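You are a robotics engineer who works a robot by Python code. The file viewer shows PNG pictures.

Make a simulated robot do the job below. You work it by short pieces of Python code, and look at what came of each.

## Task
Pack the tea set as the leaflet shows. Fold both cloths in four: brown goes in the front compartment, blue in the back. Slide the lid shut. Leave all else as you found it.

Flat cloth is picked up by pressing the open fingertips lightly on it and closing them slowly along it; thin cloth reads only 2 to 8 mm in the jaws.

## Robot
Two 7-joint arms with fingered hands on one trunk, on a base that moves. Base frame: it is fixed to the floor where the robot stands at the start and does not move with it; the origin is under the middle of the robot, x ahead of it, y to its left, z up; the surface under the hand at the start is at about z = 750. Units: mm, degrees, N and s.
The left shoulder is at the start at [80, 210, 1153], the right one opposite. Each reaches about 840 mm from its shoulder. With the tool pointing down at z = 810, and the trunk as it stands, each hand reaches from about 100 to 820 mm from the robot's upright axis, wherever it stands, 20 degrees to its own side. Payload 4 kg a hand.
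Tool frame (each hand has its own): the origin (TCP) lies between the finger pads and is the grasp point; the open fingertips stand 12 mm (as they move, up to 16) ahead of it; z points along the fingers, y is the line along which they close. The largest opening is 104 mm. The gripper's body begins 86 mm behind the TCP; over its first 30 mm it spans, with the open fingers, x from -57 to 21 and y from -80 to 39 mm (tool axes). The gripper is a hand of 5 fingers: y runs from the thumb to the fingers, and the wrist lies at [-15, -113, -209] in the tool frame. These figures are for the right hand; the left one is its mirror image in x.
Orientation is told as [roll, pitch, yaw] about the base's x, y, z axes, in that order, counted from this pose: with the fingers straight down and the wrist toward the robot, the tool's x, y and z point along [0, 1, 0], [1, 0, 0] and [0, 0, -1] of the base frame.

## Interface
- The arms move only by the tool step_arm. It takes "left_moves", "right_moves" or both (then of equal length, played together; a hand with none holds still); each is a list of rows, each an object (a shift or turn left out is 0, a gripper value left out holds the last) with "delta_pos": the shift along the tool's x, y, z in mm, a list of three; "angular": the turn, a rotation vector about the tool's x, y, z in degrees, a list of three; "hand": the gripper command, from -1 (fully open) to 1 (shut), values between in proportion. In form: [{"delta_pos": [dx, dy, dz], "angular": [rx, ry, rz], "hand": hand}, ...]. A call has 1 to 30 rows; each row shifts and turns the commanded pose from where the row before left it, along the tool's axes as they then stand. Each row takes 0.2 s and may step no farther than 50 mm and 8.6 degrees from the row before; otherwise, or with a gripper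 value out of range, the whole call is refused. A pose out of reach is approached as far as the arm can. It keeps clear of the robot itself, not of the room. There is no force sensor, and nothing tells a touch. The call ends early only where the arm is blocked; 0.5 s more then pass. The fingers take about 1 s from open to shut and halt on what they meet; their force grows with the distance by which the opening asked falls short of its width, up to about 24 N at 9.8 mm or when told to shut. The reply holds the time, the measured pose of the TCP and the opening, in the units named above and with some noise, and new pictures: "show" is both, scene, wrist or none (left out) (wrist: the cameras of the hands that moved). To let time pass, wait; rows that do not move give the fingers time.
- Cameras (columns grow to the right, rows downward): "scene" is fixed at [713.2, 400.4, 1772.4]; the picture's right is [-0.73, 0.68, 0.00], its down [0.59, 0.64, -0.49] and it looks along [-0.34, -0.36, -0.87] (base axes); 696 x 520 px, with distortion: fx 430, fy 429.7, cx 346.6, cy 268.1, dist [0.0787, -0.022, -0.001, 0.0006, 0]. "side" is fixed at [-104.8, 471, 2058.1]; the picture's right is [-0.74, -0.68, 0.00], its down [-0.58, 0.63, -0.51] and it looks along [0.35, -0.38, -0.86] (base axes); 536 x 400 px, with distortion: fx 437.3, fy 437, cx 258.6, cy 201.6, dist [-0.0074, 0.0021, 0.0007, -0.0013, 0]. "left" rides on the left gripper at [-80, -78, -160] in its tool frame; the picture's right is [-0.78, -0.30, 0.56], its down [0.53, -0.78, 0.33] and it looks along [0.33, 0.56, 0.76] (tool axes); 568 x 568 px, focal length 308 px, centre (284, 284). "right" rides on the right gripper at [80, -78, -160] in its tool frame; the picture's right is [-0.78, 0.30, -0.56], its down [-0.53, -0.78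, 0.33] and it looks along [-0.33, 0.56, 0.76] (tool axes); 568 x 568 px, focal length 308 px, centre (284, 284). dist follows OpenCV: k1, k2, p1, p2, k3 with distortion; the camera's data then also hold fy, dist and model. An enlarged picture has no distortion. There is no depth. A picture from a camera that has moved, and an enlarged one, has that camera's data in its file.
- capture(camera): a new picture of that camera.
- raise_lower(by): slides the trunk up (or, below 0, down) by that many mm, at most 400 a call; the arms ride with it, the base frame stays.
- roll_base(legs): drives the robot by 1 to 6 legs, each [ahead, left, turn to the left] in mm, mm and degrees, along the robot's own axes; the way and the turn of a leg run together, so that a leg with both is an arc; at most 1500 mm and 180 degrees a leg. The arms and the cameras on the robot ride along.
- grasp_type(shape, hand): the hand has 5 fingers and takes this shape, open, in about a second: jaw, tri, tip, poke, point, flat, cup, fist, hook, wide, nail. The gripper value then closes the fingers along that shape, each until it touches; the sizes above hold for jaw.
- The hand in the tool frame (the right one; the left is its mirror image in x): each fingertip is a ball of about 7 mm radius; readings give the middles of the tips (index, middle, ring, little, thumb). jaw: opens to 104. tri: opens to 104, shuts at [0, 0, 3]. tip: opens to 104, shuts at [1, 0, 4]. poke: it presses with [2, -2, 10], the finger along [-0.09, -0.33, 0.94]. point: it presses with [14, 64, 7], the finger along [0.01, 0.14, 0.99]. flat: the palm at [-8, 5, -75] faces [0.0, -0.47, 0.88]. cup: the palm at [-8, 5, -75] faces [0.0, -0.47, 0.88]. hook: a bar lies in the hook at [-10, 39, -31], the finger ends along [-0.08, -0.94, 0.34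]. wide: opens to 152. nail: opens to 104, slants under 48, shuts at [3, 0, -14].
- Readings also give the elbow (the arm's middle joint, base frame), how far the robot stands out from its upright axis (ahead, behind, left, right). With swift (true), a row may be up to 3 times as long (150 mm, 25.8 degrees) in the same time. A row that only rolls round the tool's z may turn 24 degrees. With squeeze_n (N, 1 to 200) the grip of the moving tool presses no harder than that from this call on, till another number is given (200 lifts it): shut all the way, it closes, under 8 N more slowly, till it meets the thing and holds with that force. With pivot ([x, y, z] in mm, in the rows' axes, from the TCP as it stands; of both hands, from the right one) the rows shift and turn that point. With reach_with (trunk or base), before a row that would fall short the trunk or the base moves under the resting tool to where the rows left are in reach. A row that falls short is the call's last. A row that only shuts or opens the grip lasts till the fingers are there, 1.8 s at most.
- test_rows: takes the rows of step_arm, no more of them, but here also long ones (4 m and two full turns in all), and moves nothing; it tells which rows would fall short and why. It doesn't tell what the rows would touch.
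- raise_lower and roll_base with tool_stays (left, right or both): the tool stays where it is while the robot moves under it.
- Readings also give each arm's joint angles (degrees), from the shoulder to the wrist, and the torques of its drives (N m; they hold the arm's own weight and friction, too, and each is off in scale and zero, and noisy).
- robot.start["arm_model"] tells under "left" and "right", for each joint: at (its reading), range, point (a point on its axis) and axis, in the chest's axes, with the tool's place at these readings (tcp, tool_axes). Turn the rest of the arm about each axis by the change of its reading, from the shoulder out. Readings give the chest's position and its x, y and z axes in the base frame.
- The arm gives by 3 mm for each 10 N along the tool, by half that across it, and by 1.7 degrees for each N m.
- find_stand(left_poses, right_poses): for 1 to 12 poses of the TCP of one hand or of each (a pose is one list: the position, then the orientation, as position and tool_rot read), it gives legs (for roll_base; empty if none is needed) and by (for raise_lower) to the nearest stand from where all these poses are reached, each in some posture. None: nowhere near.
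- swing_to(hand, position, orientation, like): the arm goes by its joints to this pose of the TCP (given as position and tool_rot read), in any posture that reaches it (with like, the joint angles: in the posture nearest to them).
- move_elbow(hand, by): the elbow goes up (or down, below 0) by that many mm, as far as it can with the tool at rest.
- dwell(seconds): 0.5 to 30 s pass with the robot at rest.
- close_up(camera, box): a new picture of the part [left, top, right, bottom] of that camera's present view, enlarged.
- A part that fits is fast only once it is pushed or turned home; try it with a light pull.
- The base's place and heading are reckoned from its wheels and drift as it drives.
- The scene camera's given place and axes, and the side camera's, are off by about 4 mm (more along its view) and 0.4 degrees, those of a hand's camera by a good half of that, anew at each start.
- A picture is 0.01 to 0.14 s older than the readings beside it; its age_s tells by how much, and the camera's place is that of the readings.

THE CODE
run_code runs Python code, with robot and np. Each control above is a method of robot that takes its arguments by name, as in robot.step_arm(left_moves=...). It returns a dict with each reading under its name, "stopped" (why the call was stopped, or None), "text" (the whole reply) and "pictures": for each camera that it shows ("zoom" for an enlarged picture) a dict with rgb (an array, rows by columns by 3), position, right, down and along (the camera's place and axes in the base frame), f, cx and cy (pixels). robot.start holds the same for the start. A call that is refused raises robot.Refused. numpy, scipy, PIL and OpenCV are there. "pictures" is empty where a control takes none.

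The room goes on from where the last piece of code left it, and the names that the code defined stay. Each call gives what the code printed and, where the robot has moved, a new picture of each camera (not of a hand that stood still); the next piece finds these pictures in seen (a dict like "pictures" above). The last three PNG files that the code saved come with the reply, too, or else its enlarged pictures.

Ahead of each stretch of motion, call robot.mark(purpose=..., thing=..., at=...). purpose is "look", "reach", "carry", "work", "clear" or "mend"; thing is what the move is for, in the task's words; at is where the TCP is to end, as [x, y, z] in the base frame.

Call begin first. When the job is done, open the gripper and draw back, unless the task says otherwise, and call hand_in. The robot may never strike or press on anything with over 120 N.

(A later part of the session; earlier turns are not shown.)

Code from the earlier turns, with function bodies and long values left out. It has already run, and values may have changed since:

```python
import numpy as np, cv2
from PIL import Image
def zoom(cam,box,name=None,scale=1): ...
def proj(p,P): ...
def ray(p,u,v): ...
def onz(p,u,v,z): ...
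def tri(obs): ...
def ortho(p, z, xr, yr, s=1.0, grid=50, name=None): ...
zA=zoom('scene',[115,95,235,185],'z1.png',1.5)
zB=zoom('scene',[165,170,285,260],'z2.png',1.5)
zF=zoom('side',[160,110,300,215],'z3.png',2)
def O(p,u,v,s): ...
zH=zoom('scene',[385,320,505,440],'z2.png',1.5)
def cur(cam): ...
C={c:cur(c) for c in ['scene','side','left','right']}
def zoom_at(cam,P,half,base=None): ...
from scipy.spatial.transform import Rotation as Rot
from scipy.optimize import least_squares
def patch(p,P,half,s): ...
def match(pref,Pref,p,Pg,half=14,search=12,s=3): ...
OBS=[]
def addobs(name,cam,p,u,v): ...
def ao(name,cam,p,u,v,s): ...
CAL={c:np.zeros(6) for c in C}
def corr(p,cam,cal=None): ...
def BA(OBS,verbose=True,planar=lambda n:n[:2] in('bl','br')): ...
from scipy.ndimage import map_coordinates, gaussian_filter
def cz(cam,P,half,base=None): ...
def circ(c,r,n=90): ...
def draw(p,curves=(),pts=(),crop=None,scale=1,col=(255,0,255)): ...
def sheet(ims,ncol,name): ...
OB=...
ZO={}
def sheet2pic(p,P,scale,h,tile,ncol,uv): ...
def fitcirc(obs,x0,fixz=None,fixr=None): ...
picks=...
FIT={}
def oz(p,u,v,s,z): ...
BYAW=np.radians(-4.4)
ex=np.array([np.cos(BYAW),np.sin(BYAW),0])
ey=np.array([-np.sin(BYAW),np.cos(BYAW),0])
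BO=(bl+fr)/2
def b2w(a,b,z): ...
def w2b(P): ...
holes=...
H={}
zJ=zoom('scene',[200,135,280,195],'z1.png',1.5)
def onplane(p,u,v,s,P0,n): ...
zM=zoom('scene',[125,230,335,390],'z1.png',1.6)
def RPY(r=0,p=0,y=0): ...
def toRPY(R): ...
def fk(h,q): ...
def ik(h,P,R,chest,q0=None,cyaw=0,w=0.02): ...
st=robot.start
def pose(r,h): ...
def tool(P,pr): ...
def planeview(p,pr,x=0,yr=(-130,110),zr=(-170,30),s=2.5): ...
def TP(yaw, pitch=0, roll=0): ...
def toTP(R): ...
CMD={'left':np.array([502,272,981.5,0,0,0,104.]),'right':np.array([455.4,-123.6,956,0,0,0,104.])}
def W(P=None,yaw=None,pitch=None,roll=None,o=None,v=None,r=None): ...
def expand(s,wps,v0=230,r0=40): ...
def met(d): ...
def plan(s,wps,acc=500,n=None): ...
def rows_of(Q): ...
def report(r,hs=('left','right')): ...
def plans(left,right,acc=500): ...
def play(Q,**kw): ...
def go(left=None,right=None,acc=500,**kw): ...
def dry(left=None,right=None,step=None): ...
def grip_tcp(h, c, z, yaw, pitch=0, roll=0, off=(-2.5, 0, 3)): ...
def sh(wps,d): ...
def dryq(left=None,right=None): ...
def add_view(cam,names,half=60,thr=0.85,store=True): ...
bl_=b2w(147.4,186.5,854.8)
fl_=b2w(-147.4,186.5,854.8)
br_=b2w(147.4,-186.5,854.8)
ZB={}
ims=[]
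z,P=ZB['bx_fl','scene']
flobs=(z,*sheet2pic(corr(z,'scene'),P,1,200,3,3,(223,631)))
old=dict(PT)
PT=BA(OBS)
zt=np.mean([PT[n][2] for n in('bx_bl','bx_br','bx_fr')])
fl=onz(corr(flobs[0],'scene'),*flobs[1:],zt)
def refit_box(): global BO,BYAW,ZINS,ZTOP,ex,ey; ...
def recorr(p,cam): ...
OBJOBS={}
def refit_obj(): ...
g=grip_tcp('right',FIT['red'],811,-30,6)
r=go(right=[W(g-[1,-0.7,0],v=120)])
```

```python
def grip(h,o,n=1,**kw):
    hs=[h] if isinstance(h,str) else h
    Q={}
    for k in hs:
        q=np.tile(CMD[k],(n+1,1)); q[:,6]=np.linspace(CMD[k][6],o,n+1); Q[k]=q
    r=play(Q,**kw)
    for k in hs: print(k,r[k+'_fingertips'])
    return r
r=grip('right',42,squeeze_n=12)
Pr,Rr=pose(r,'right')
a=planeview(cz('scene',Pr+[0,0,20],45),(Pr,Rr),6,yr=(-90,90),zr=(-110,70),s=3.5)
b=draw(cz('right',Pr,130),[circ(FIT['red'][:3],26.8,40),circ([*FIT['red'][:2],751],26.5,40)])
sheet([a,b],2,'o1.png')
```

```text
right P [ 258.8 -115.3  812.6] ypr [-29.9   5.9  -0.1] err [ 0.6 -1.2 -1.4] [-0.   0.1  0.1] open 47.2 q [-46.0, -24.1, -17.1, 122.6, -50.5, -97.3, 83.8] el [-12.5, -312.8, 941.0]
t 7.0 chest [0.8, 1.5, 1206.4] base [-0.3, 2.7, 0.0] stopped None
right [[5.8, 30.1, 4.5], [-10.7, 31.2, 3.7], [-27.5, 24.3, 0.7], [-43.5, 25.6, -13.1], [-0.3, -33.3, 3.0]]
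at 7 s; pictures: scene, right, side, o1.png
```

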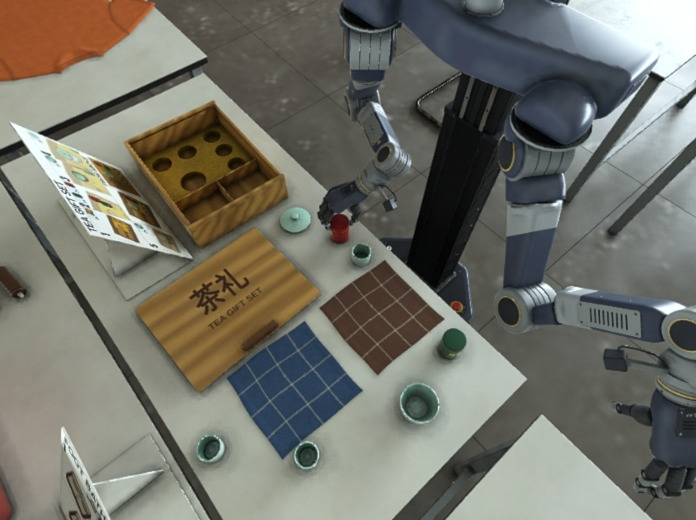

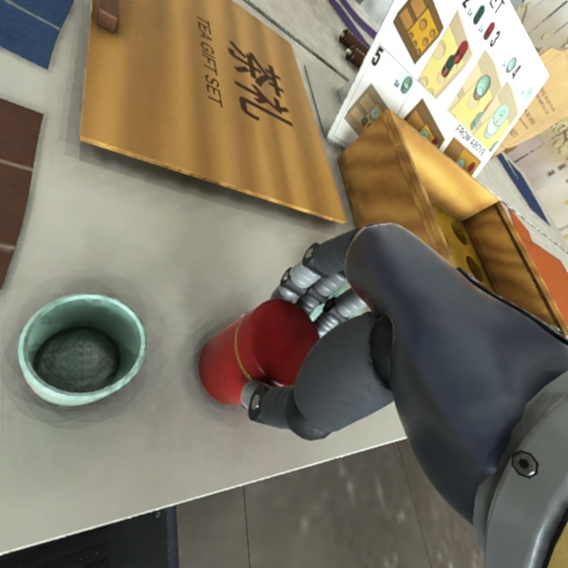

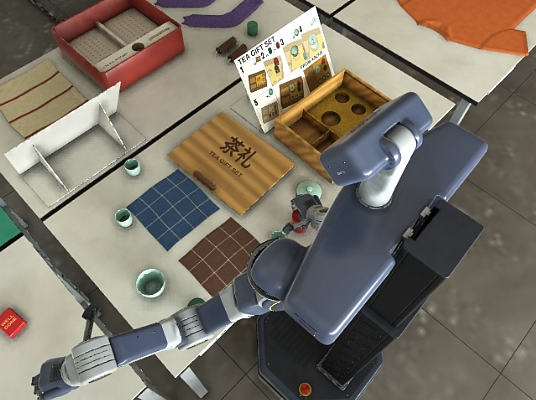

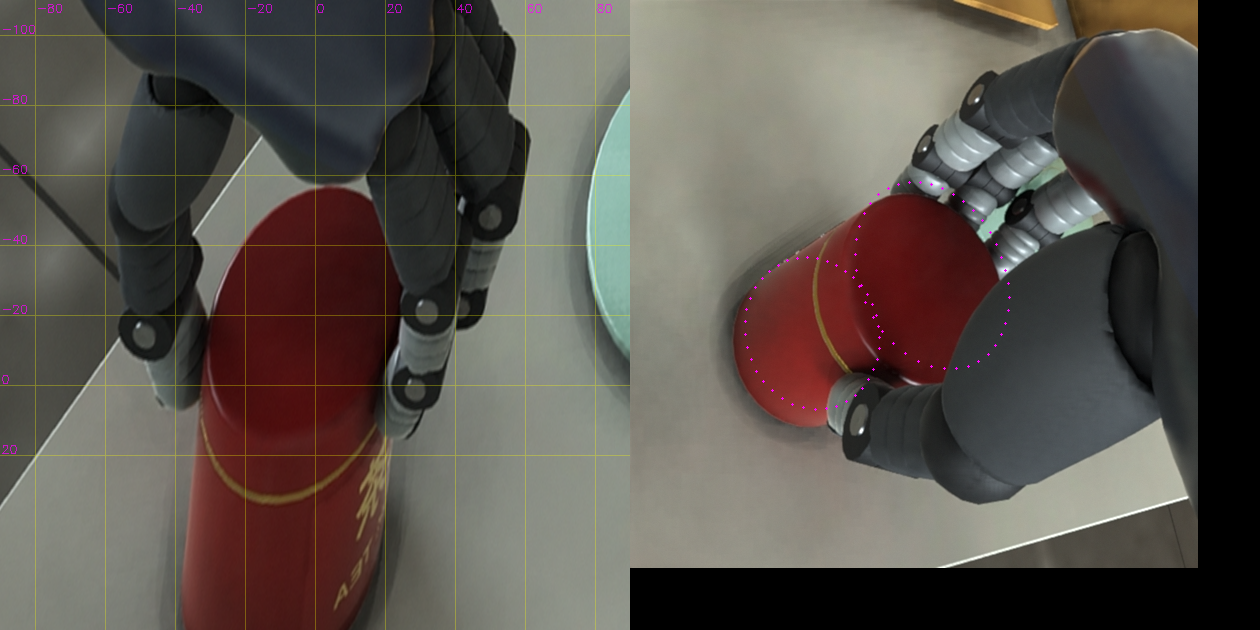

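```python
def tipsW(r,h):
    P,R=pose(r,h); return P+np.array(r[h+'_fingertips'])@R.T
def ball(p,c,rad=7,n=24):
    d=c-p['position']; d/=np.linalg.norm(d); a=np.cross(d,[0.3,0.2,1]); a/=np.linalg.norm(a); b=np.cross(d,a)
    t=np.linspace(0,2*np.pi,n,endpoint=False)[:,None]
    return c+rad*(np.cos(t)*a+np.sin(t)*b)
ims=[]
T=tipsW(r,'right')
for c,h in(('scene',24),('side',20),('right',90)):
    z=cz(c,Pr,h); ims.append(draw(z,[ball(z,t) for t in T],crop=(Pr,280),scale=1))
# start pose, both hands
T0=tipsW(st,'right'); P0=pose(st,'right')[0]
z=corr(zB,'scene'); ims.append(draw(z,[ball(z,t) for t in T0],crop=(T0[1],280),scale=1.8))
z=corr(zF,'side'); ims.append(draw(z,[ball(z,t) for t in T0],crop=(P0,280),scale=3))
z=corr(C['right'],'right'); ims.append(draw(z,[ball(z,t) for t in T0],crop=(P0,280),scale=2.2))
sheet(ims,3,'o1.png')
```

```text
at 7 s; pictures: o1.png
```

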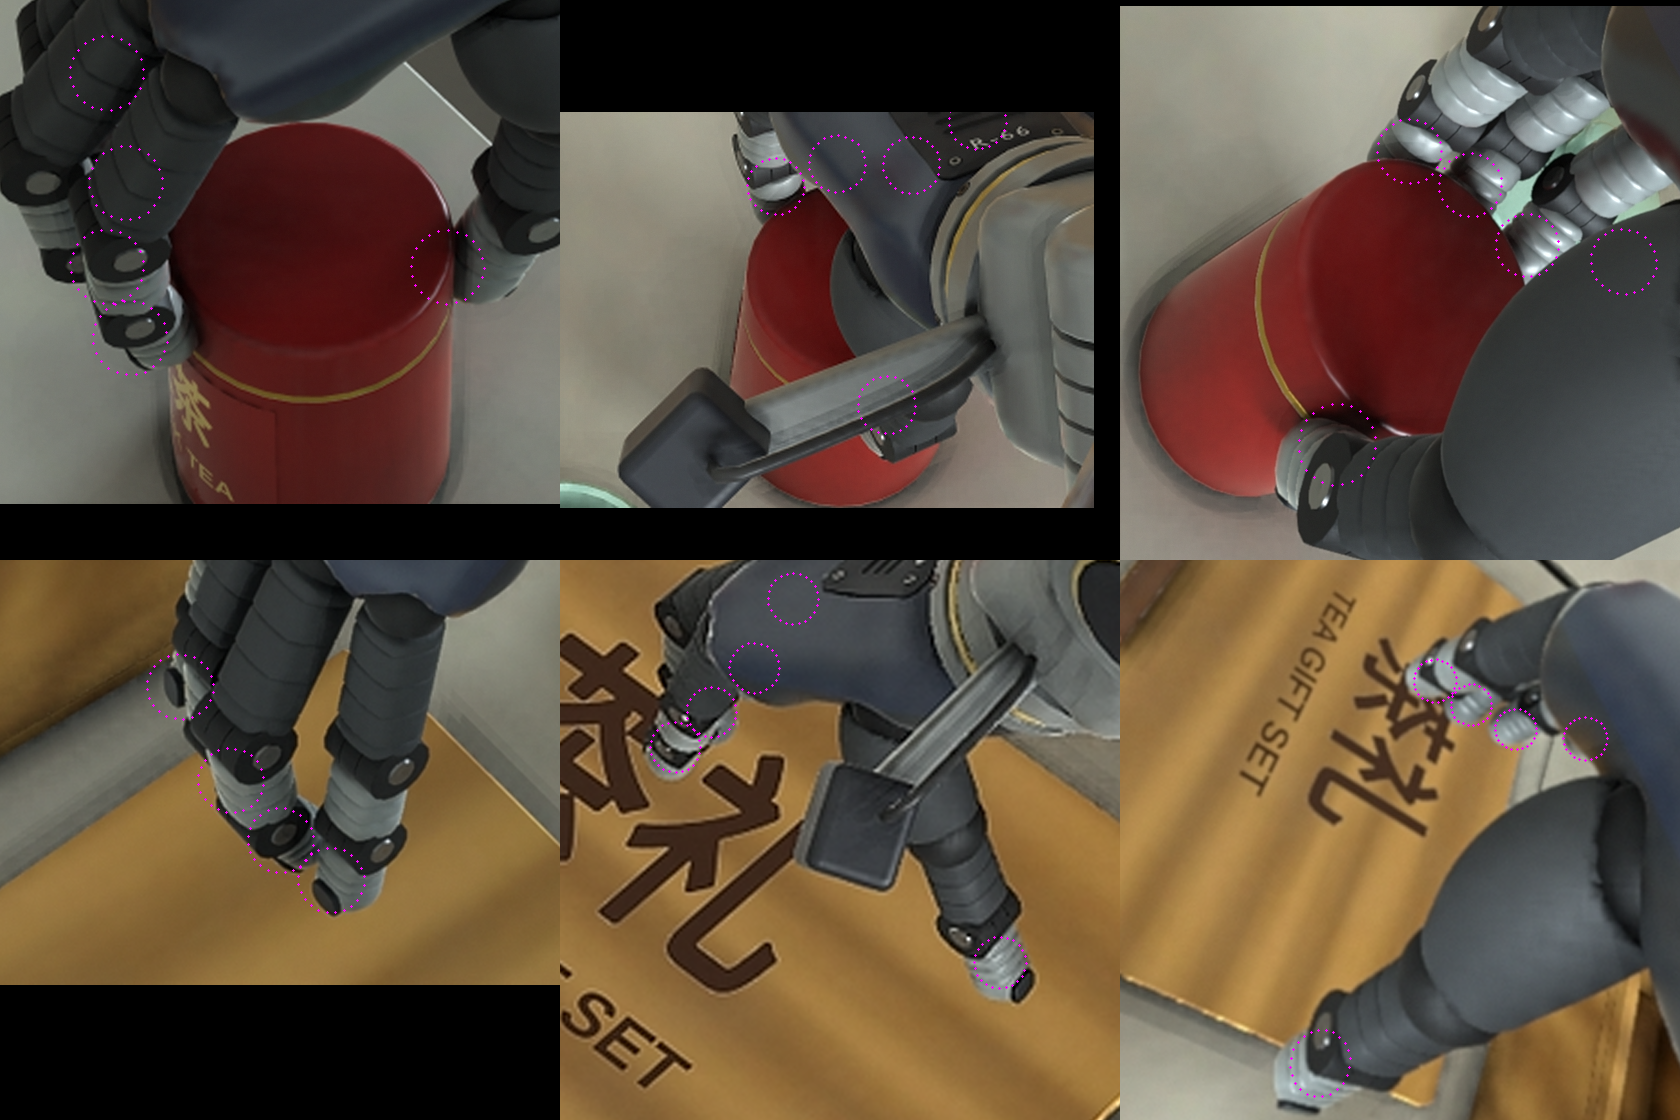

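```python
TOBS=[] # (name,cam,rawpic,u,v,pose,local or None)
def raw(z,cam):
    # undo the present correction
    k=CAL[cam]; B=np.stack([z['right'],z['down'],z['along']],1)
    A=B@Rot.from_rotvec(np.radians(k[3:])).as_matrix().T
    q=dict(z); q['position']=z['position']-A@k[:3]; q['right'],q['down'],q['along']=A[:,0],A[:,1],A[:,2]; return q
zs={c:cz(c,Pr,h) for c,h in(('scene',24),('side',20),('right',90))}
ft=np.array(r['right_fingertips']); f0=np.array(st['right_fingertips']); p0=pose(st,'right')
for c,tile,i,uv in [('scene',0,4,(487,266)),('scene',0,0,(160,335)),('right',2,4,(1315,460)),('right',2,0,(1398,160))]:
    TOBS.append(('tip',c,raw(zs[c],c),*sheet2pic(zs[c],Pr,1,280,tile,3,uv),(Pr,Rr),ft[i]))
for c,z,cen,sc,tile,i,uv in [('scene',zB,T0[1],1.8,3,0,(348,880)),('side',zF,P0,3,4,4,(1003,975)),('side',zF,P0,3,4,0,(669,755)),('right',C['right'],P0,2.2,5,4,(1305,1075)),('right',C['right'],P0,2.2,5,0,(1427,678))]:
    TOBS.append(('tip',c,z,*sheet2pic(corr(z,c),cen,sc,280,tile,3,uv),p0,f0[i]))
for uv in [(860,104),(923,162),(852,267),(790,209)]:
    print(tool(onplane(corr(zB,'scene'),*uv,1.5,p0[0]+p0[1]@np.array([0,10,-115]),p0[1]@np.array([0,0.6,-0.8])),p0))
Pl,Rl=pose(r,'left')
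q1=zoom_at('scene',Pr+Rr@[-10,-10,-130],24); q2=zoom_at('side',Pr+Rr@[-10,-10,-130],20)
q3=zoom_at('scene',Pl+Rl@[10,-10,-130],36); q4=zoom_at('side',Pl+Rl@[10,-10,-130],24)
sheet([q['rgb'] for q in(q1,q2,q3,q4)],2,'o1.png')
```

```text
[ -16.9  -25.5 -141.6]
[   7.2  -25.6 -141.7]
[   7.    -1.1 -123.3]
[ -17.    -0.9 -123.2]
at 7 s; pictures: o1.png
```

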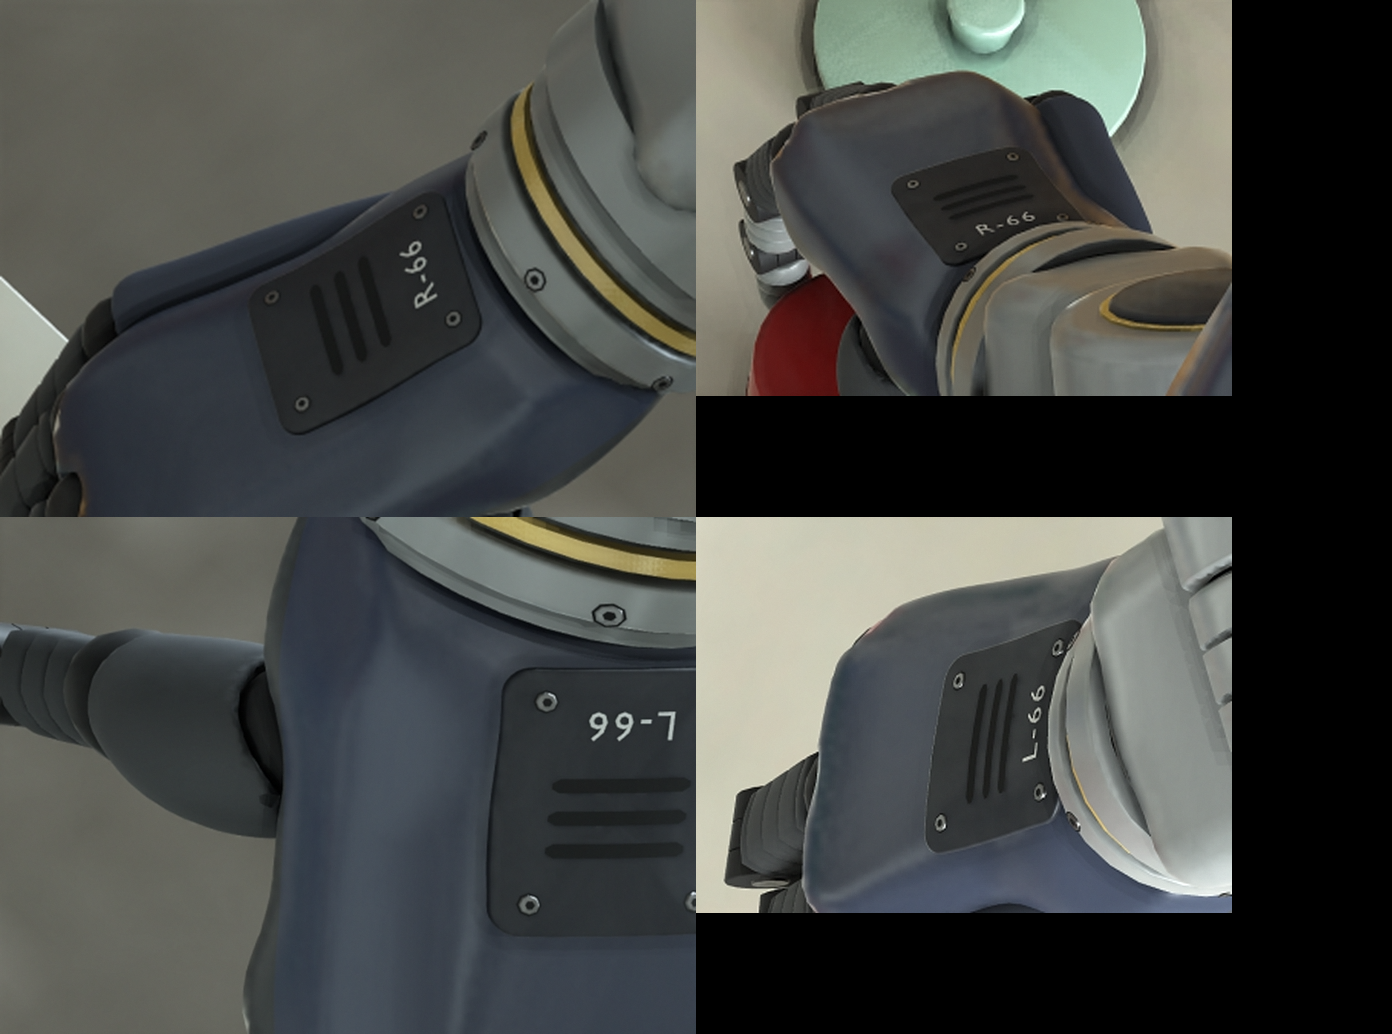

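```python
pl0=pose(st,'left')
for n,uv in zip('ABCD',[(420,211),(453,318),(302,403),(271,297)]): TOBS.append(('R'+n,'scene',q1,*uv,(Pr,Rr),None))
for n,uv in zip('ABCD',[(1063,217),(961,246),(913,184),(1013,157)]): TOBS.append(('R'+n,'side',q2,uv[0]-696,uv[1],(Pr,Rr),None))
for n,uv in zip('ABCD',[(860,104),(923,162),(852,267),(790,209)]): TOBS.append(('R'+n,'scene',*O(zB,*uv,1.5),p0,None))
for n,uv in zip('BC',[(546,702),(529,904)]): TOBS.append(('L'+n,'scene',q3,uv[0],uv[1]-517,(Pl,Rl),None))
for n,uv in zip('BCAD',[(1057,648),(958,680),(1039,792),(940,823)]): TOBS.append(('L'+n,'side',q4,uv[0]-696,uv[1]-517,(Pl,Rl),None))
for n,uv in zip('BACD',[(227,97),(298,166),(151,187),(220,256)]): TOBS.append(('L'+n,'scene',*O(zH,*uv,1.5),pl0,None))
SCREW={'A':np.array([-17,-25.5,-141.6]),'B':np.array([7,-25.5,-141.6]),'C':np.array([7,-1,-123.]),'D':np.array([-17,-1,-123.])}
from scipy.sparse import lil_matrix
def BA2(verbose=True,planar=lambda n:n[:2] in('bl','br')):
    names=sorted({o[0] for o in OBS if sum(1 for q in OBS if q[0]==o[0])>1})
    obs=[o for o in OBS if o[0] in names]
    X0=np.array([tri([(corr(p,c),u,v) for n,c,p,u,v in obs if n==m])[0] for m in names])
    cams=['scene','side','left','right']
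    sig={'scene':[4,4,6,.4,.4,.4],'side':[4,4,6,.4,.4,.4],'left':[2.2,2.2,3,.25,.25,.25],'right':[2.2,2.2,3,.25,.25,.25]}
    idx={n:i for i,n in enumerate(names)}
    def f(x,detail=False):
        cal={c:x[6*i:6*i+6] for i,c in enumerate(cams)}; zt=x[24]; dz=x[25]; sc=x[26:38].reshape(4,3); X=x[38:].reshape(-1,3)
        r=[cal[c]/np.array(sig[c]) for c in cams]; cache={}
        def cc(p,c):
            key=(c,tuple(p['position']),tuple(p['along']))
            if key not in cache: cache[key]=corr(p,c,cal[c])
            q=dict(p); b=cache[key]
            for k in('position','right','down','along'): q[k]=b[k]
            return q
        for n,c,p,u,v in obs:
            q=cc(p,c); P=X[idx[n]]; d=(P-q['position'])@q['along']
            r.append((proj(q,P)-[u,v])*d/q['f']/(0.4 if c in('scene','side') else 0.8))
        for n,c,p,u,v,(P,R),loc in TOBS:
            if loc is None: l=sc['ABCD'.index(n[1])]*([1,1,1] if n[0]=='R' else [-1,1,1]); s=0.8
            else: l=loc+[0,0,dz]; s=1.3
            q=cc(p,c); Wp=P+R@l; d=(Wp-q['position'])@q['along']
            e=(proj(q,Wp)-[u,v])*d/q['f']; r.append(e/s)
            if detail: print(n,c,e,end='; ')
        r.append(np.array([(X[idx[n]][2]-zt)/0.5 for n in names if planar(n)]))
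        r.append(np.array([(zt-751.5)/3,dz/2]))
        return np.concatenate(r)
    x0=np.concatenate([CAL[c] for c in cams]+[[751.5,0],np.array([SCREW[k] for k in 'ABCD']).ravel(),X0.ravel()])
    s=least_squares(f,x0,loss='soft_l1',f_scale=2,max_nfev=25)
    for i,c in enumerate(cams): CAL[c]=s.x[6*i:6*i+6]
    for i,k in enumerate('ABCD'): SCREW[k]=s.x[26+3*i:29+3*i]
    X=s.x[38:].reshape(-1,3)
    if verbose:
        f(s.x,True); print('\nrms',np.sqrt(np.mean(s.fun**2)),'zt',s.x[24],'dz',s.x[25],SCREW)
        for c in cams: print(c,[round(float(v),2) for v in CAL[c]])
    return {n:X[idx[n]] for n in names}
old=dict(PT); PT=BA2()
for n in('bl4','br0','lt2','hda','bx_bl','bx_br','bx_fr','h_red','h_green','h_bowl','divT'): print(n,PT[n],PT[n]-old.get(n,PT[n]))
```

```text
tip scene [-2.7  0.1]; tip scene [-0.9  0.3]; tip right [ 0.4 -1.2]; tip right [-0.5 -1.2]; tip scene [ 0.3 -0.3]; tip side [-1.2 -0.9]; tip side [1.4 0.1]; tip right [-0.3 -0.7]; tip right [-0.2  1.2]; RA scene [-0.5  0.3]; RB scene [-0.5  0.3]; RC scene [-0.5  0.3]; RD scene [-0.5  0.3]; RA side [-0.1  0.3]; RB side [-0.   0.3]; RC side [0.  0.2]; RD side [-0.   0.1]; RA scene [-0.1 -0.6]; RB scene [-0.1 -0.6]; RC scene [-0.  -0.7]; RD scene [ 0.1 -0.6]; LB scene [0.1 0.1]; LC scene [0.  0.3]; LB side [ 0.2 -0.5]; LC side [ 0.2 -0.4]; LA side [ 0.1 -0.4]; LD side [ 0.  -0.4]; LB scene [0.1 0.2]; LA scene [0.1 0.2]; LC scene [0.1 0.1]; LD scene [0.2 0.3]; 
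rms 0.4987415221072303 zt 750.8200626850372 dz -0.9164239865605045 {'A': array([ -26.5,  -26.1, -134.2]), 'B': array([  -2.1,  -26.2, -134.2]), 'C': array([  -2.2,   -1.4, -115.8]), 'D': array([ -26.6,   -1.3, -115.5])}
scene [1.68, -4.2, -3.89, 0.16, -0.02, -0.38]
side [-1.75, -1.24, 1.59, -0.21, 0.01, 0.02]
left [0.4, -0.47, 3.09, -0.16, -0.05, -0.18]
right [3.63, 1.08, 2.86, -0.07, -0.03, -0.28]
bl4 [621.6 118.7 750.9] [ 2.3 -3.1 -1.4]
br0 [402.  124.1 750.9] [ 2.1 -3.6 -1.4]
lt2 [ 586.1 -138.8  768.3] [ 3.  -3.8 -1.9]
hda [556.9 -27.9 781.3] [ 2.6 -3.8 -2. ]
bx_bl [ 571.2 -347.5  850.2] [ 3.6 -4.2 -1.7]
bx_br [ 542.4 -729.1  850.6] [ 4.5 -5.  -1.4]
bx_fr [ 247.2 -707.   850.8] [ 4.  -5.9 -1.7]
h_red [ 489.1 -664.5  773.2] [ 4.3 -5.5 -2. ]
h_green [ 405.7 -657.6  773.9] [ 4.1 -5.6 -2. ]
h_bowl [ 456.  -547.   773.6] [ 3.9 -5.1 -1.9]
divT [ 411.6 -480.4  798.2] [ 3.7 -4.9 -1.7]
at 7 s; pictures: none, as the robot has not moved
```

```python
refit_box()
def refit_obj():
    for n in OBJOBS:
        fz={'red':820,'green':820,'cup1':792,'cup2':792,'cup3':792}.get(n)
        FIT[n],e=fitcirc([(recorr(p,c),u,v) for c,p,u,v in OBJOBS[n]],FIT[n],fixz=fz); print(n,FIT[n],round(e,1))
refit_obj()
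# tin in the hand
zsn=corr(raw(zs['scene'],'scene'),'scene') if False else None
zt_=cz('scene',Pr,24); zr_=cz('right',Pr,90)
x,e=fitcirc([(zt_,*sheet2pic(zs['scene'],Pr,1,280,0,3,uv)) for uv in [(315,122),(455,235),(310,347),(205,165),(420,160)]],FIT['red'],fixz=820); print(x,e,tool(x[:3],(Pr,Rr)))
sheet([draw(zt_,[circ(x[:3],x[3],40),circ([*x[:2],750],26.5,40)]),draw(zr_,[circ(x[:3],x[3],40),circ([*x[:2],750],26.5,40)])],2,'o1.png')
tin_top=tool(x[:3],(Pr,Rr))
hr=np.array([*H['red'][:2],756+70])-TP(-112,6)@tin_top
print(hr)
w=[W(CMD['right'][:3]+[5,0,65],v=180),W([400,-330,955],-55),W(hr+[0,0,115],-112,r=30),W(hr+[0,0,45],v=150)]
print(dryq(right=w+[W(hr)]))
```

```text
[ 409.2 -527.1    0. ] -4.314231439274217 850.5652395280673
red [ 489.2 -664.   773.9   28.8] [  90.  -130.4  773.9]
green [ 405.6 -657.9  773.9   28.8] [   6.3 -130.6  773.9]
c3 [ 311.  -662.7  773.9   26.5] [ -87.7 -142.6  773.9]
c2 [ 316.  -591.   773.9   26.5] [-88.1 -70.7 773.9]
bowl [ 455.9 -546.9  773.9   37.5] [ 48.  -16.2 773.9]
c1 [ 321.5 -518.7  773.9   26.6] [-88.1   1.8 773.9]
red [ 260.8 -121.4  820.    26.9] 1.6
green [283.5 312.6 820.   27.3] 1.0
bowl [446.5 353.6 806.7  41.7] 0.7
cup1 [264.  -20.5 792.   25.5] 1.0
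cup2 [695.7 264.6 792.   25.8] 1.0
cup3 [836.5 113.8 792.   25.4] 0.8
blid [ 313.8 -244.7  756.6   43.9] 2.1
[ 253.3 -118.4  820.    26.3] 0.18463451767828687 [-5.4 -2.5 -7.7]
[ 493.  -669.1  818.6]
20 rows: every row is in reach
at 7 s; pictures: scene, side, o1.png
```

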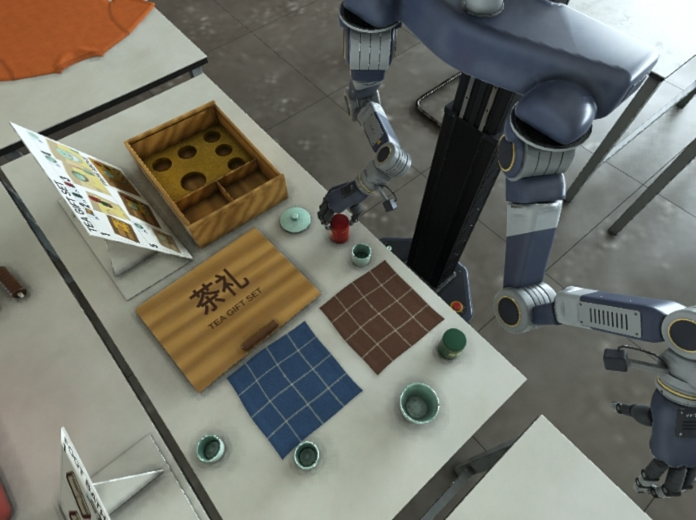

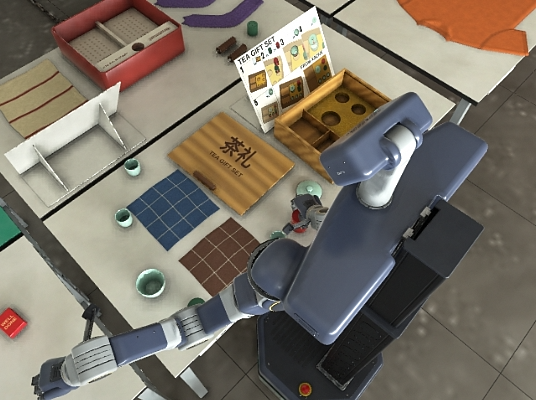

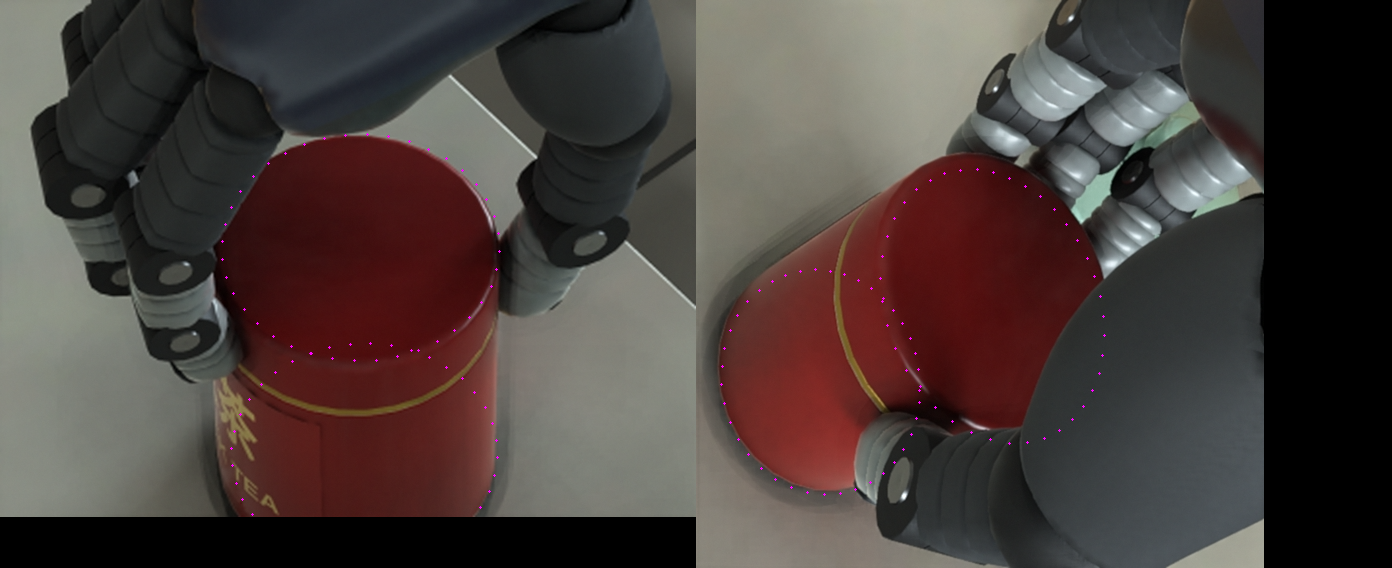

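```python
cs,cd=corr(C['scene'],'scene'),corr(C['side'],'side')
LTL=tri([(cs,88,236),(cd,234,61)]); LTR=tri([(cs,10,121),(cd,315,6)]); print(LTL,LTR)
LBL=onz(corr(zM,'scene'),*O(zM,362,151,1.6)[1:],752); print(LBL)
nL=np.cross(LTR[0]-LTL[0],LBL-LTL[0]); nL/=np.linalg.norm(nL); nL*=-np.sign(nL[0])
camp=hr+TP(-112,6)@[80,-78,-160]; print(camp,'clear of leaflet plane',(camp-LBL)@nL)
tin_top=tin_top+[1.5,1,-2]
hr=np.array([*H['red'][:2],756+72])-TP(-112,6)@tin_top
if (camp-LBL)@nL>45:
    robot.mark(purpose='carry',thing='red tea tin',at=list(map(float,hr)))
    w=[W(CMD['right'][:3]+[5,0,65],v=180),W([400,-330,955],-55),W(hr+[0,0,115],-112,r=30),W(hr+[0,0,40],v=150)]
    r=go(right=w); print(r['right_fingertips'])
```

```text
(array([ 758.6, -341.8, 1008. ]), [np.float64(0.5176939172173459), np.float64(0.5176939172173977)]) (array([ 734.2, -754.6, 1017.9]), [np.float64(1.004509710791071), np.float64(1.004509710791401)])
[ 604.3 -332.8  752. ]
[ 602.5 -611.6  969.6] clear of leaflet plane 96.55274069412621
right P [ 491.9 -669.8  860.1] ypr [-111.8    6.     0.1] err [ 0.  -2.   1.6] [-0.  -0.1  0.2] open 45.6 q [30.1, 62.6, 27.1, 27.1, -65.4, -74.1, 76.8] el [307.1, -332.6, 1053.4]
t 12.0 chest [3.8, 0.3, 1208.2] base [-0.3, 2.7, 0.0] stopped None
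[[5.9, 28.8, 3.7], [-11.4, 30.0, 4.2], [-27.2, 22.7, -0.4], [-43.3, 25.1, -13.2], [-0.3, -33.8, 2.2]]
at 12 s; pictures: scene, right, side
```

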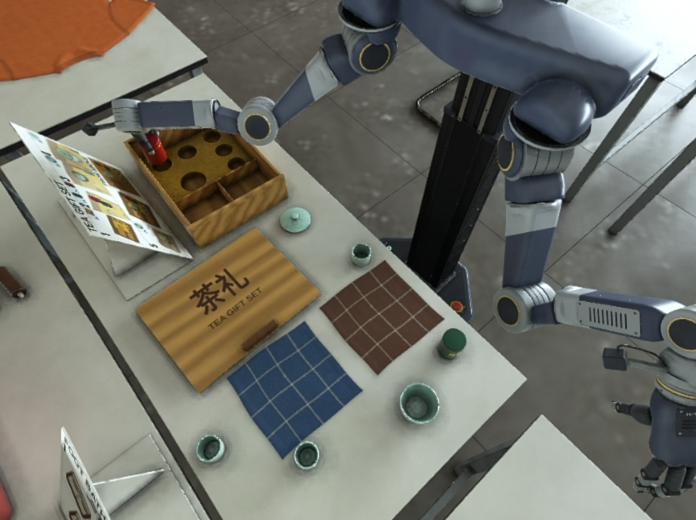

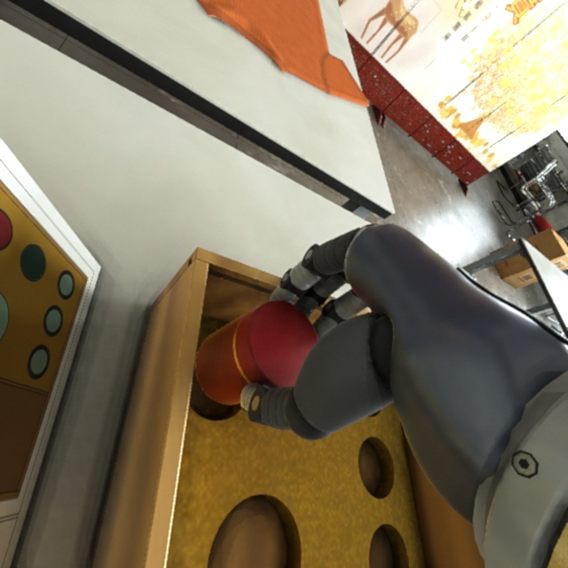

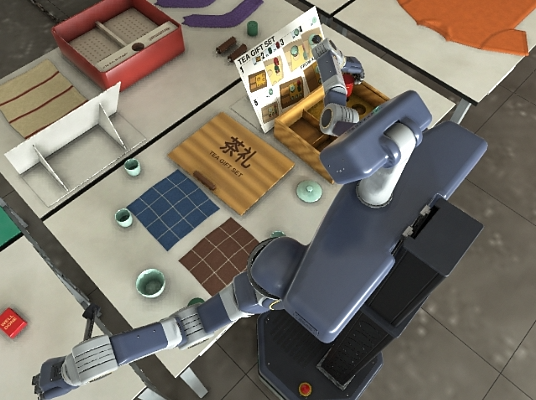

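```python
Pr,Rr=pose(r,'right')
top=Pr+Rr@tin_top; bot=top-[0,0,72]; print(top,bot)
def boxlines():
    L=[]
    def seg(a,b,n=60): return np.linspace(a,b,n)
    for A,B,z in((147.7,191,ZTOP),(138.7,182,ZTOP)):
        L+=[seg(b2w(A,-B,z),b2w(A,B,z)),seg(b2w(-147.7,B,z),b2w(A,B,z)),seg(b2w(-147.7,-B,z),b2w(A,-B,z))]
    L+=[seg(b2w(-147.7,-182,ZTOP-12),b2w(-147.7,182,ZTOP-12)),seg(b2w(-138.7,-182,ZTOP-12),b2w(-138.7,182,ZTOP-12))]
    return L
def holecs(): return [circ(h[:3],h[3],48) for h in H.values()]
v1=cz('scene',bot+[0,0,20],26); v2=cz('side',bot+[0,0,20],22); v3=cz('right',bot+[0,0,20],110)
cs_=[circ(top,26.8,40),circ(bot,26.5,40)]
sheet([draw(v,cs_+holecs()+boxlines()) for v in(v1,v2,v3)]+[draw(corr(cur('right'),'right'),holecs()+boxlines())],2,'o1.png')
```

```text
[ 489.2 -666.   869.6] [ 489.2 -666.   797.6]
at 12 s; pictures: o1.png
```

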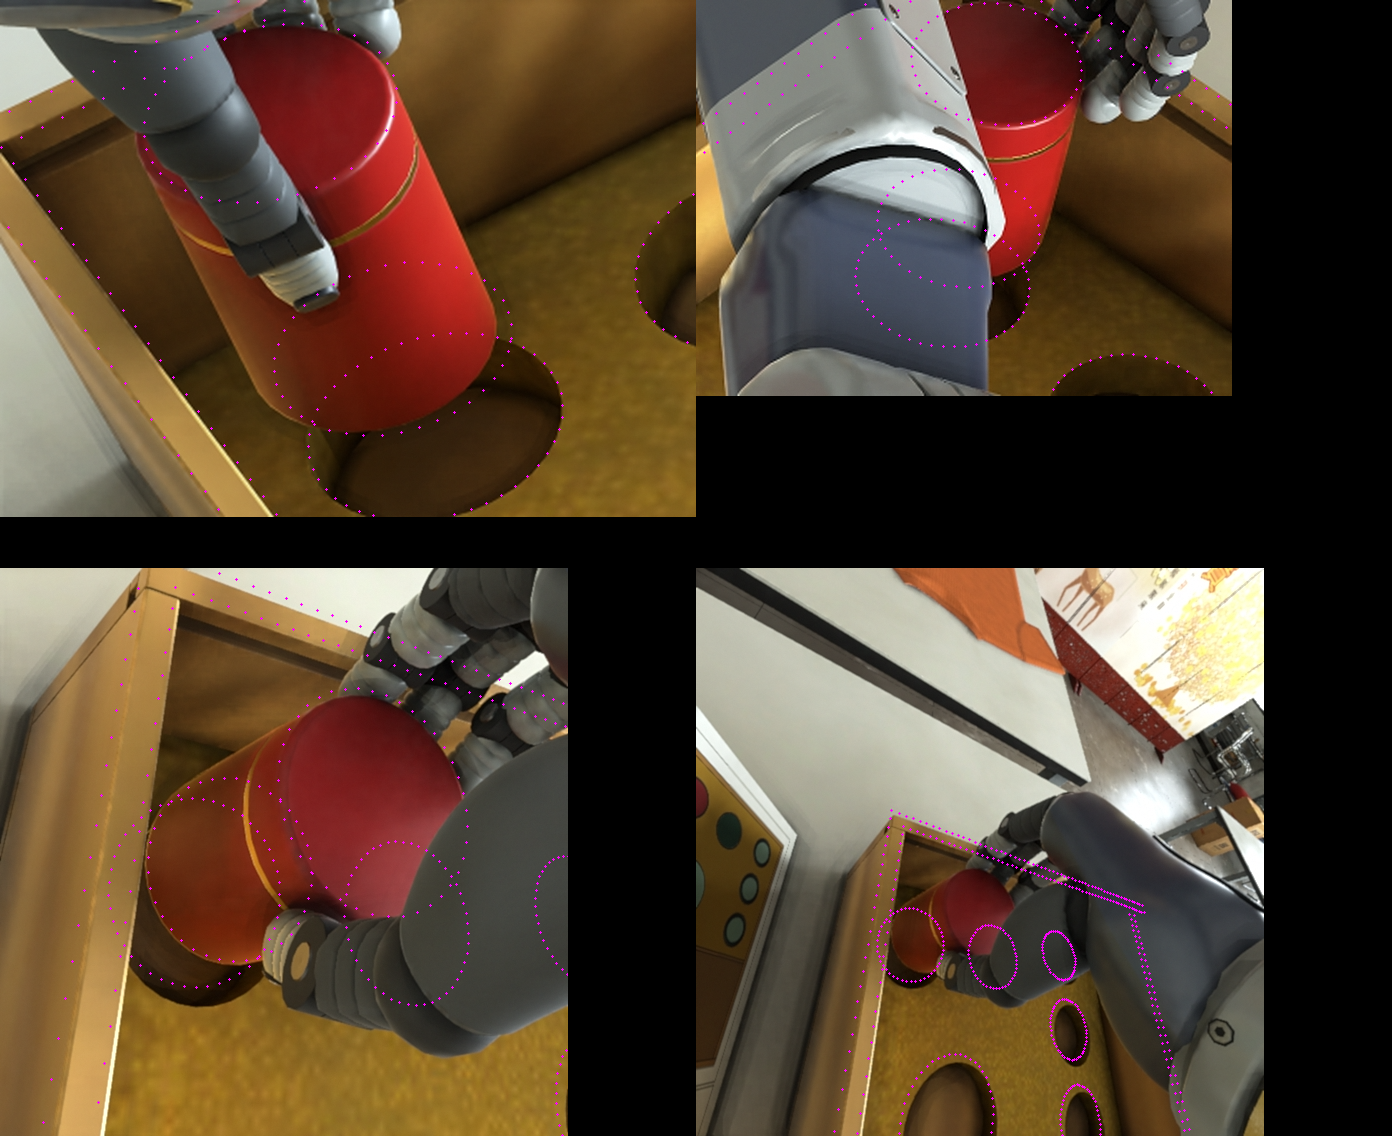

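```python
def edge_pts(p,c,r,search=6,n=48,pol=1,minstep=6,chan=None):
    # radial search (mm) on the plane of the circle; pol=+1: brighter outside
    img=p['rgb'].astype(np.float32); gr=gaussian_filter(img.mean(2) if chan is None else img@np.array(chan,np.float32),0.8)
    rr=np.arange(r-search,r+search,0.2); out=[]
    for t in np.linspace(0,2*np.pi,n,endpoint=False):
        Pw=np.stack([c[0]+rr*np.cos(t),c[1]+rr*np.sin(t),np.full_like(rr,c[2])],1); uv=proj(p,Pw)
        if uv.min()<2 or uv[:,0].max()>gr.shape[1]-3 or uv[:,1].max()>gr.shape[0]-3: continue
        v=map_coordinates(gr,[uv[:,1],uv[:,0]],order=1); d=pol*(v[6:]-v[:-6]); i=d.argmax()
        if d[i]>minstep and 0<i<len(d)-1: out.append(uv[i+3])
    return np.array(out)
def move_cam(p,x):
    q=dict(p); q['position']=p['position']+x[:3]; Rm=Rot.from_rotvec(np.radians(x[3:])).as_matrix()
    for k in('right','down','along'): q[k]=Rm@p[k]
    return q
def register_holes(cam,names,x0=np.zeros(6),extra=(),show=None,search=6,half=60):
    zs={n:cz(cam,H[n][:3],half) for n in names}; x=np.array(x0,float)
    for it,sr in enumerate((search,3,2)):
        E={n:edge_pts(move_cam(zs[n],x),H[n][:3],H[n][3],sr,chan=(0.5,0.7,-0.2)) for n in names}
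        def f(x):
            r=[]
            for n in names:
                q=move_cam(zs[n],x)
                r+=[(np.hypot(*(onz(q,u,v,H[n][2])[:2]-H[n][:2]))-H[n][3])/0.5 for u,v in E[n]]
            for p,u,v,P in extra:
                q=move_cam(p,x); r+=list(4*(proj(q,P)-[u,v])*((P-q['position'])@q['along'])/q['f']/0.5)
            return np.concatenate([r,x[:3]/2,x[3:]/0.15])
        s=least_squares(f,x,loss='cauchy',f_scale=2); x=s.x
    print('camera shift',x[:3],'turn',np.round(x[3:],2).tolist(),'median res',np.median(np.abs(s.fun))*0.5,{n:len(E[n]) for n in E})
    if show: sheet([draw(move_cam(zs[n],x),holecs()) for n in names],3,show)
    return x
u,v=149,568-568+0
vbr=zoom_at('right',b2w(147.7,-191,ZTOP),30,corr(cur('right'),'right'))
xr=register_holes('right',['bowl','c1','c2','red'],x0=[0,-5,0,0,0,0],show='o1.png',half=65)
Image.fromarray(draw(move_cam(corr(vbr,'right'),xr),boxlines())).save('o2.png')
Image.fromarray(np.hstack([draw(move_cam(v3,xr),cs_+holecs()+boxlines())])).save('o3.png')
```

```text
camera shift [ 0.4 -4.7 -1. ] turn [-0.18, -0.3, 0.02] median res 0.17800821201222483 {'bowl': 26, 'c1': 26, 'c2': 48, 'red': 20}
at 12 s; pictures: o1.png, o2.png, o3.png
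```

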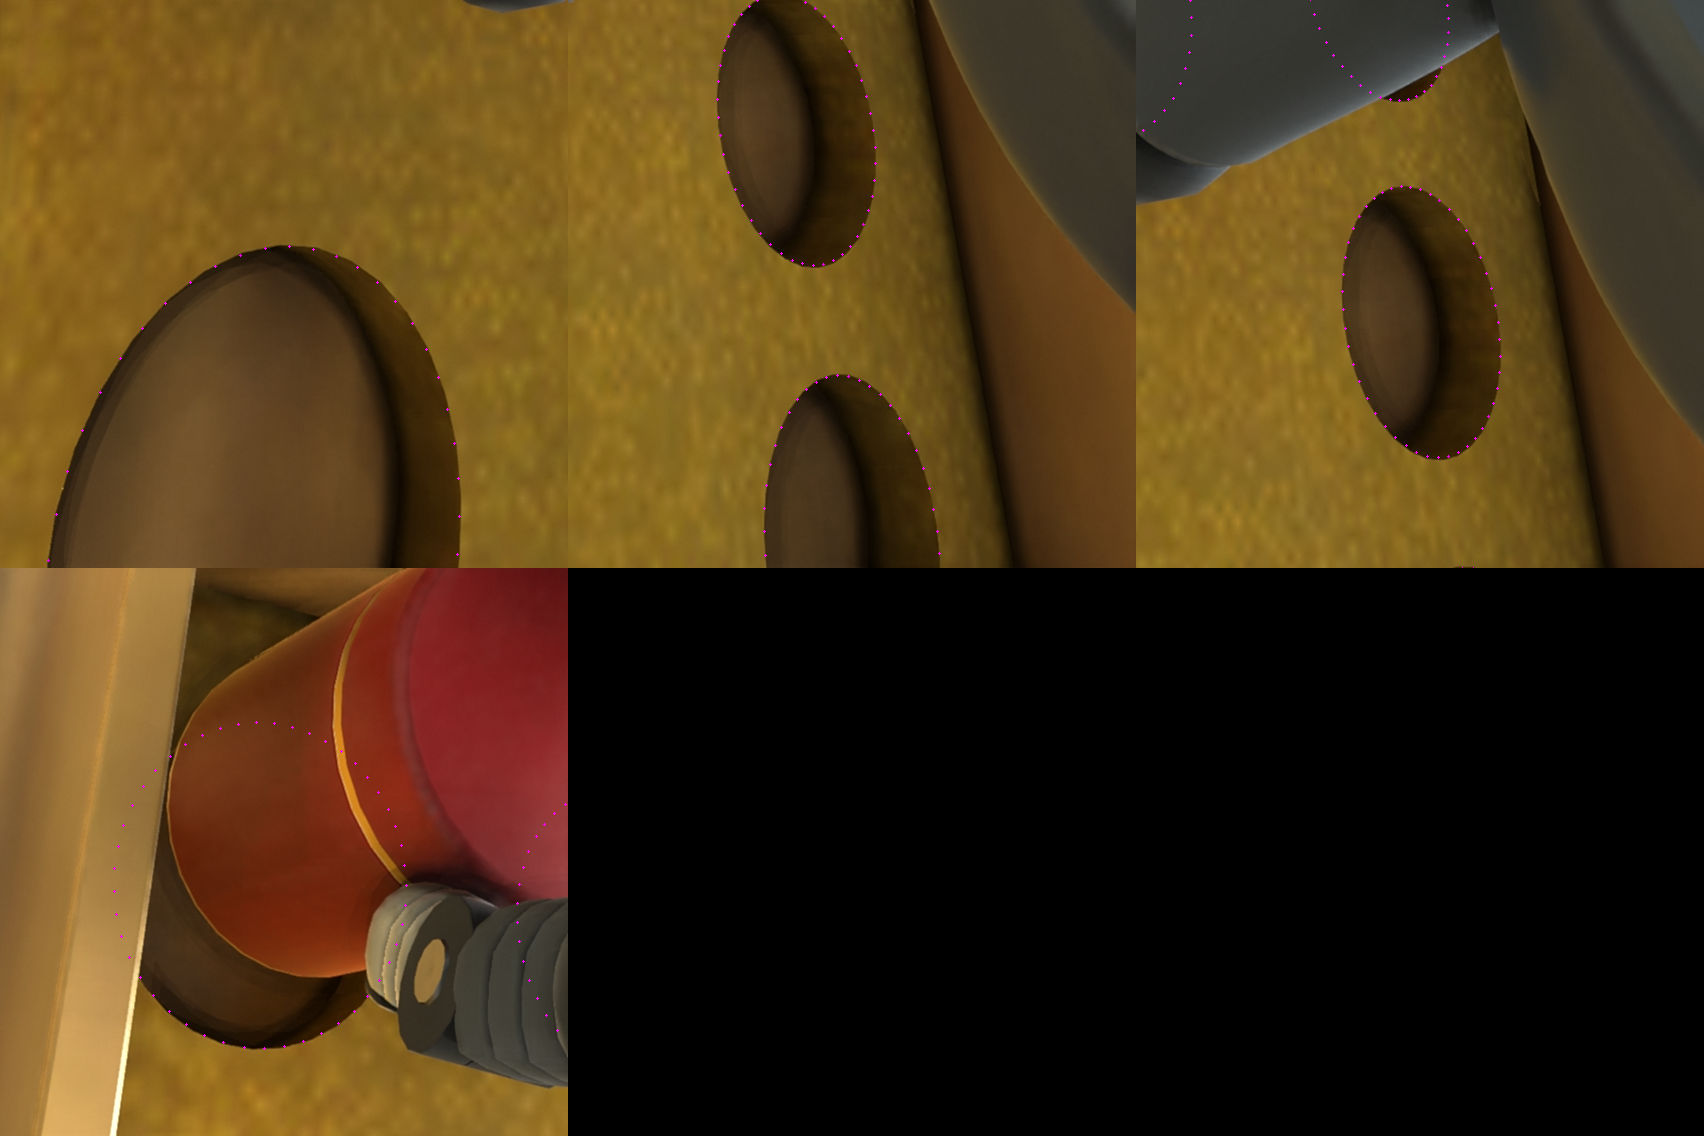

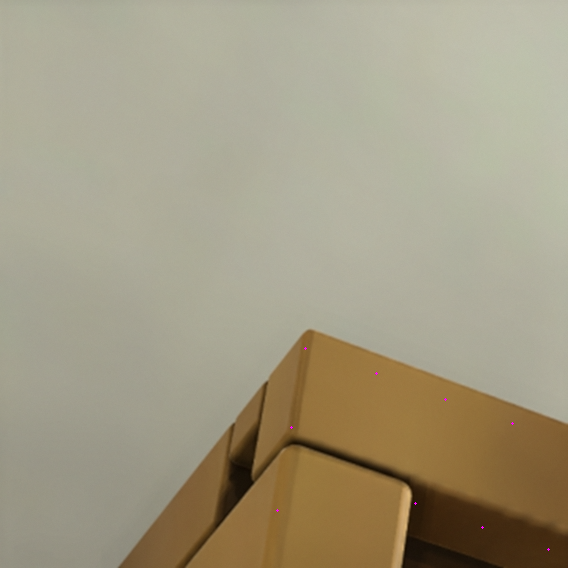

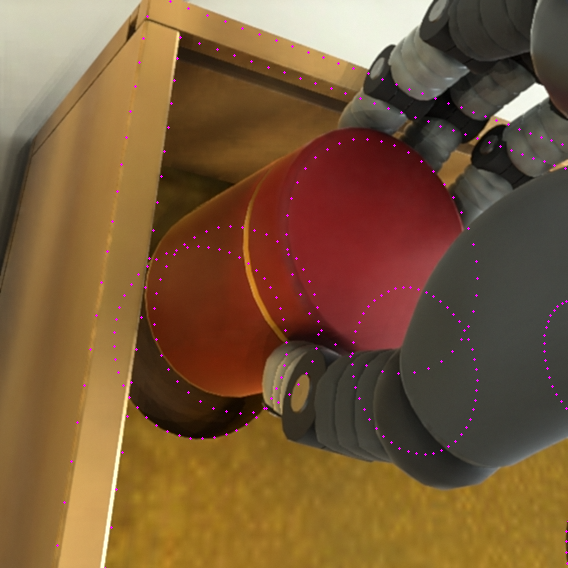

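```python
def fit_cyl(botobs,topobs,b0,h0,rb,rt,hs=1.0):
    def f(x):
        b=x[:3]; n=np.array([x[3],x[4],1.]); n/=np.linalg.norm(n); r=[]
        for obs,c,rad in((botobs,b,rb),(topobs,b+n*x[5],rt)):
            for p,u,v in obs:
                d=ray(p,u,v); t=((c-p['position'])@n)/(d@n); r.append((np.linalg.norm(p['position']+t*d-c)-rad)/0.5)
        return np.array(r+[(x[5]-h0)/hs,x[3]/0.2,x[4]/0.2])
    s=least_squares(f,[*b0,0,0,h0],loss='soft_l1'); x=s.x
    print('bottom',x[:3],'tilt x,y',np.degrees(x[3:5]),'h',round(x[5],1),'res',np.round(np.abs(s.fun).max()*0.5,2)); return x
v3r=move_cam(v3,xr)
bo=[(v1,*uv) for uv in[(497,330),(480,385),(440,413),(360,433),(290,415)]]+[(v2,u-696,v) for u,v in[(1040,250),(1005,274)]]+[(v3r,*uv) for uv in[(146,290),(160,345),(200,385),(240,396),(165,237)]]
to=[(v1,*uv) for uv in[(398,95),(370,165),(300,192),(300,27),(370,45)]]+[(v2,u-696,v) for u,v in[(1082,70),(1050,113),(1000,125),(990,3),(1050,18)]]+[(v3r,*uv) for uv in[(360,128),(420,150),(462,215),(287,230),(310,315)]]
xt=fit_cyl(bo,to,bot,72,26.5,26.8,3)
print(H['red'][:2]-xt[:2])
T=tipsW(r,'right')
a=cz('scene',Pr,22); b=cz('side',Pr,17)
sheet([draw(z,[ball(z,t) for t in T]) for z in(a,b)],2,'o1.png')
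```

```text
bottom [ 490.7 -671.4  795.6] tilt x,y [-1.2  3. ] h 73.2 res 1.85
[-1.6  7.4]
at 12 s; pictures: o1.png
```

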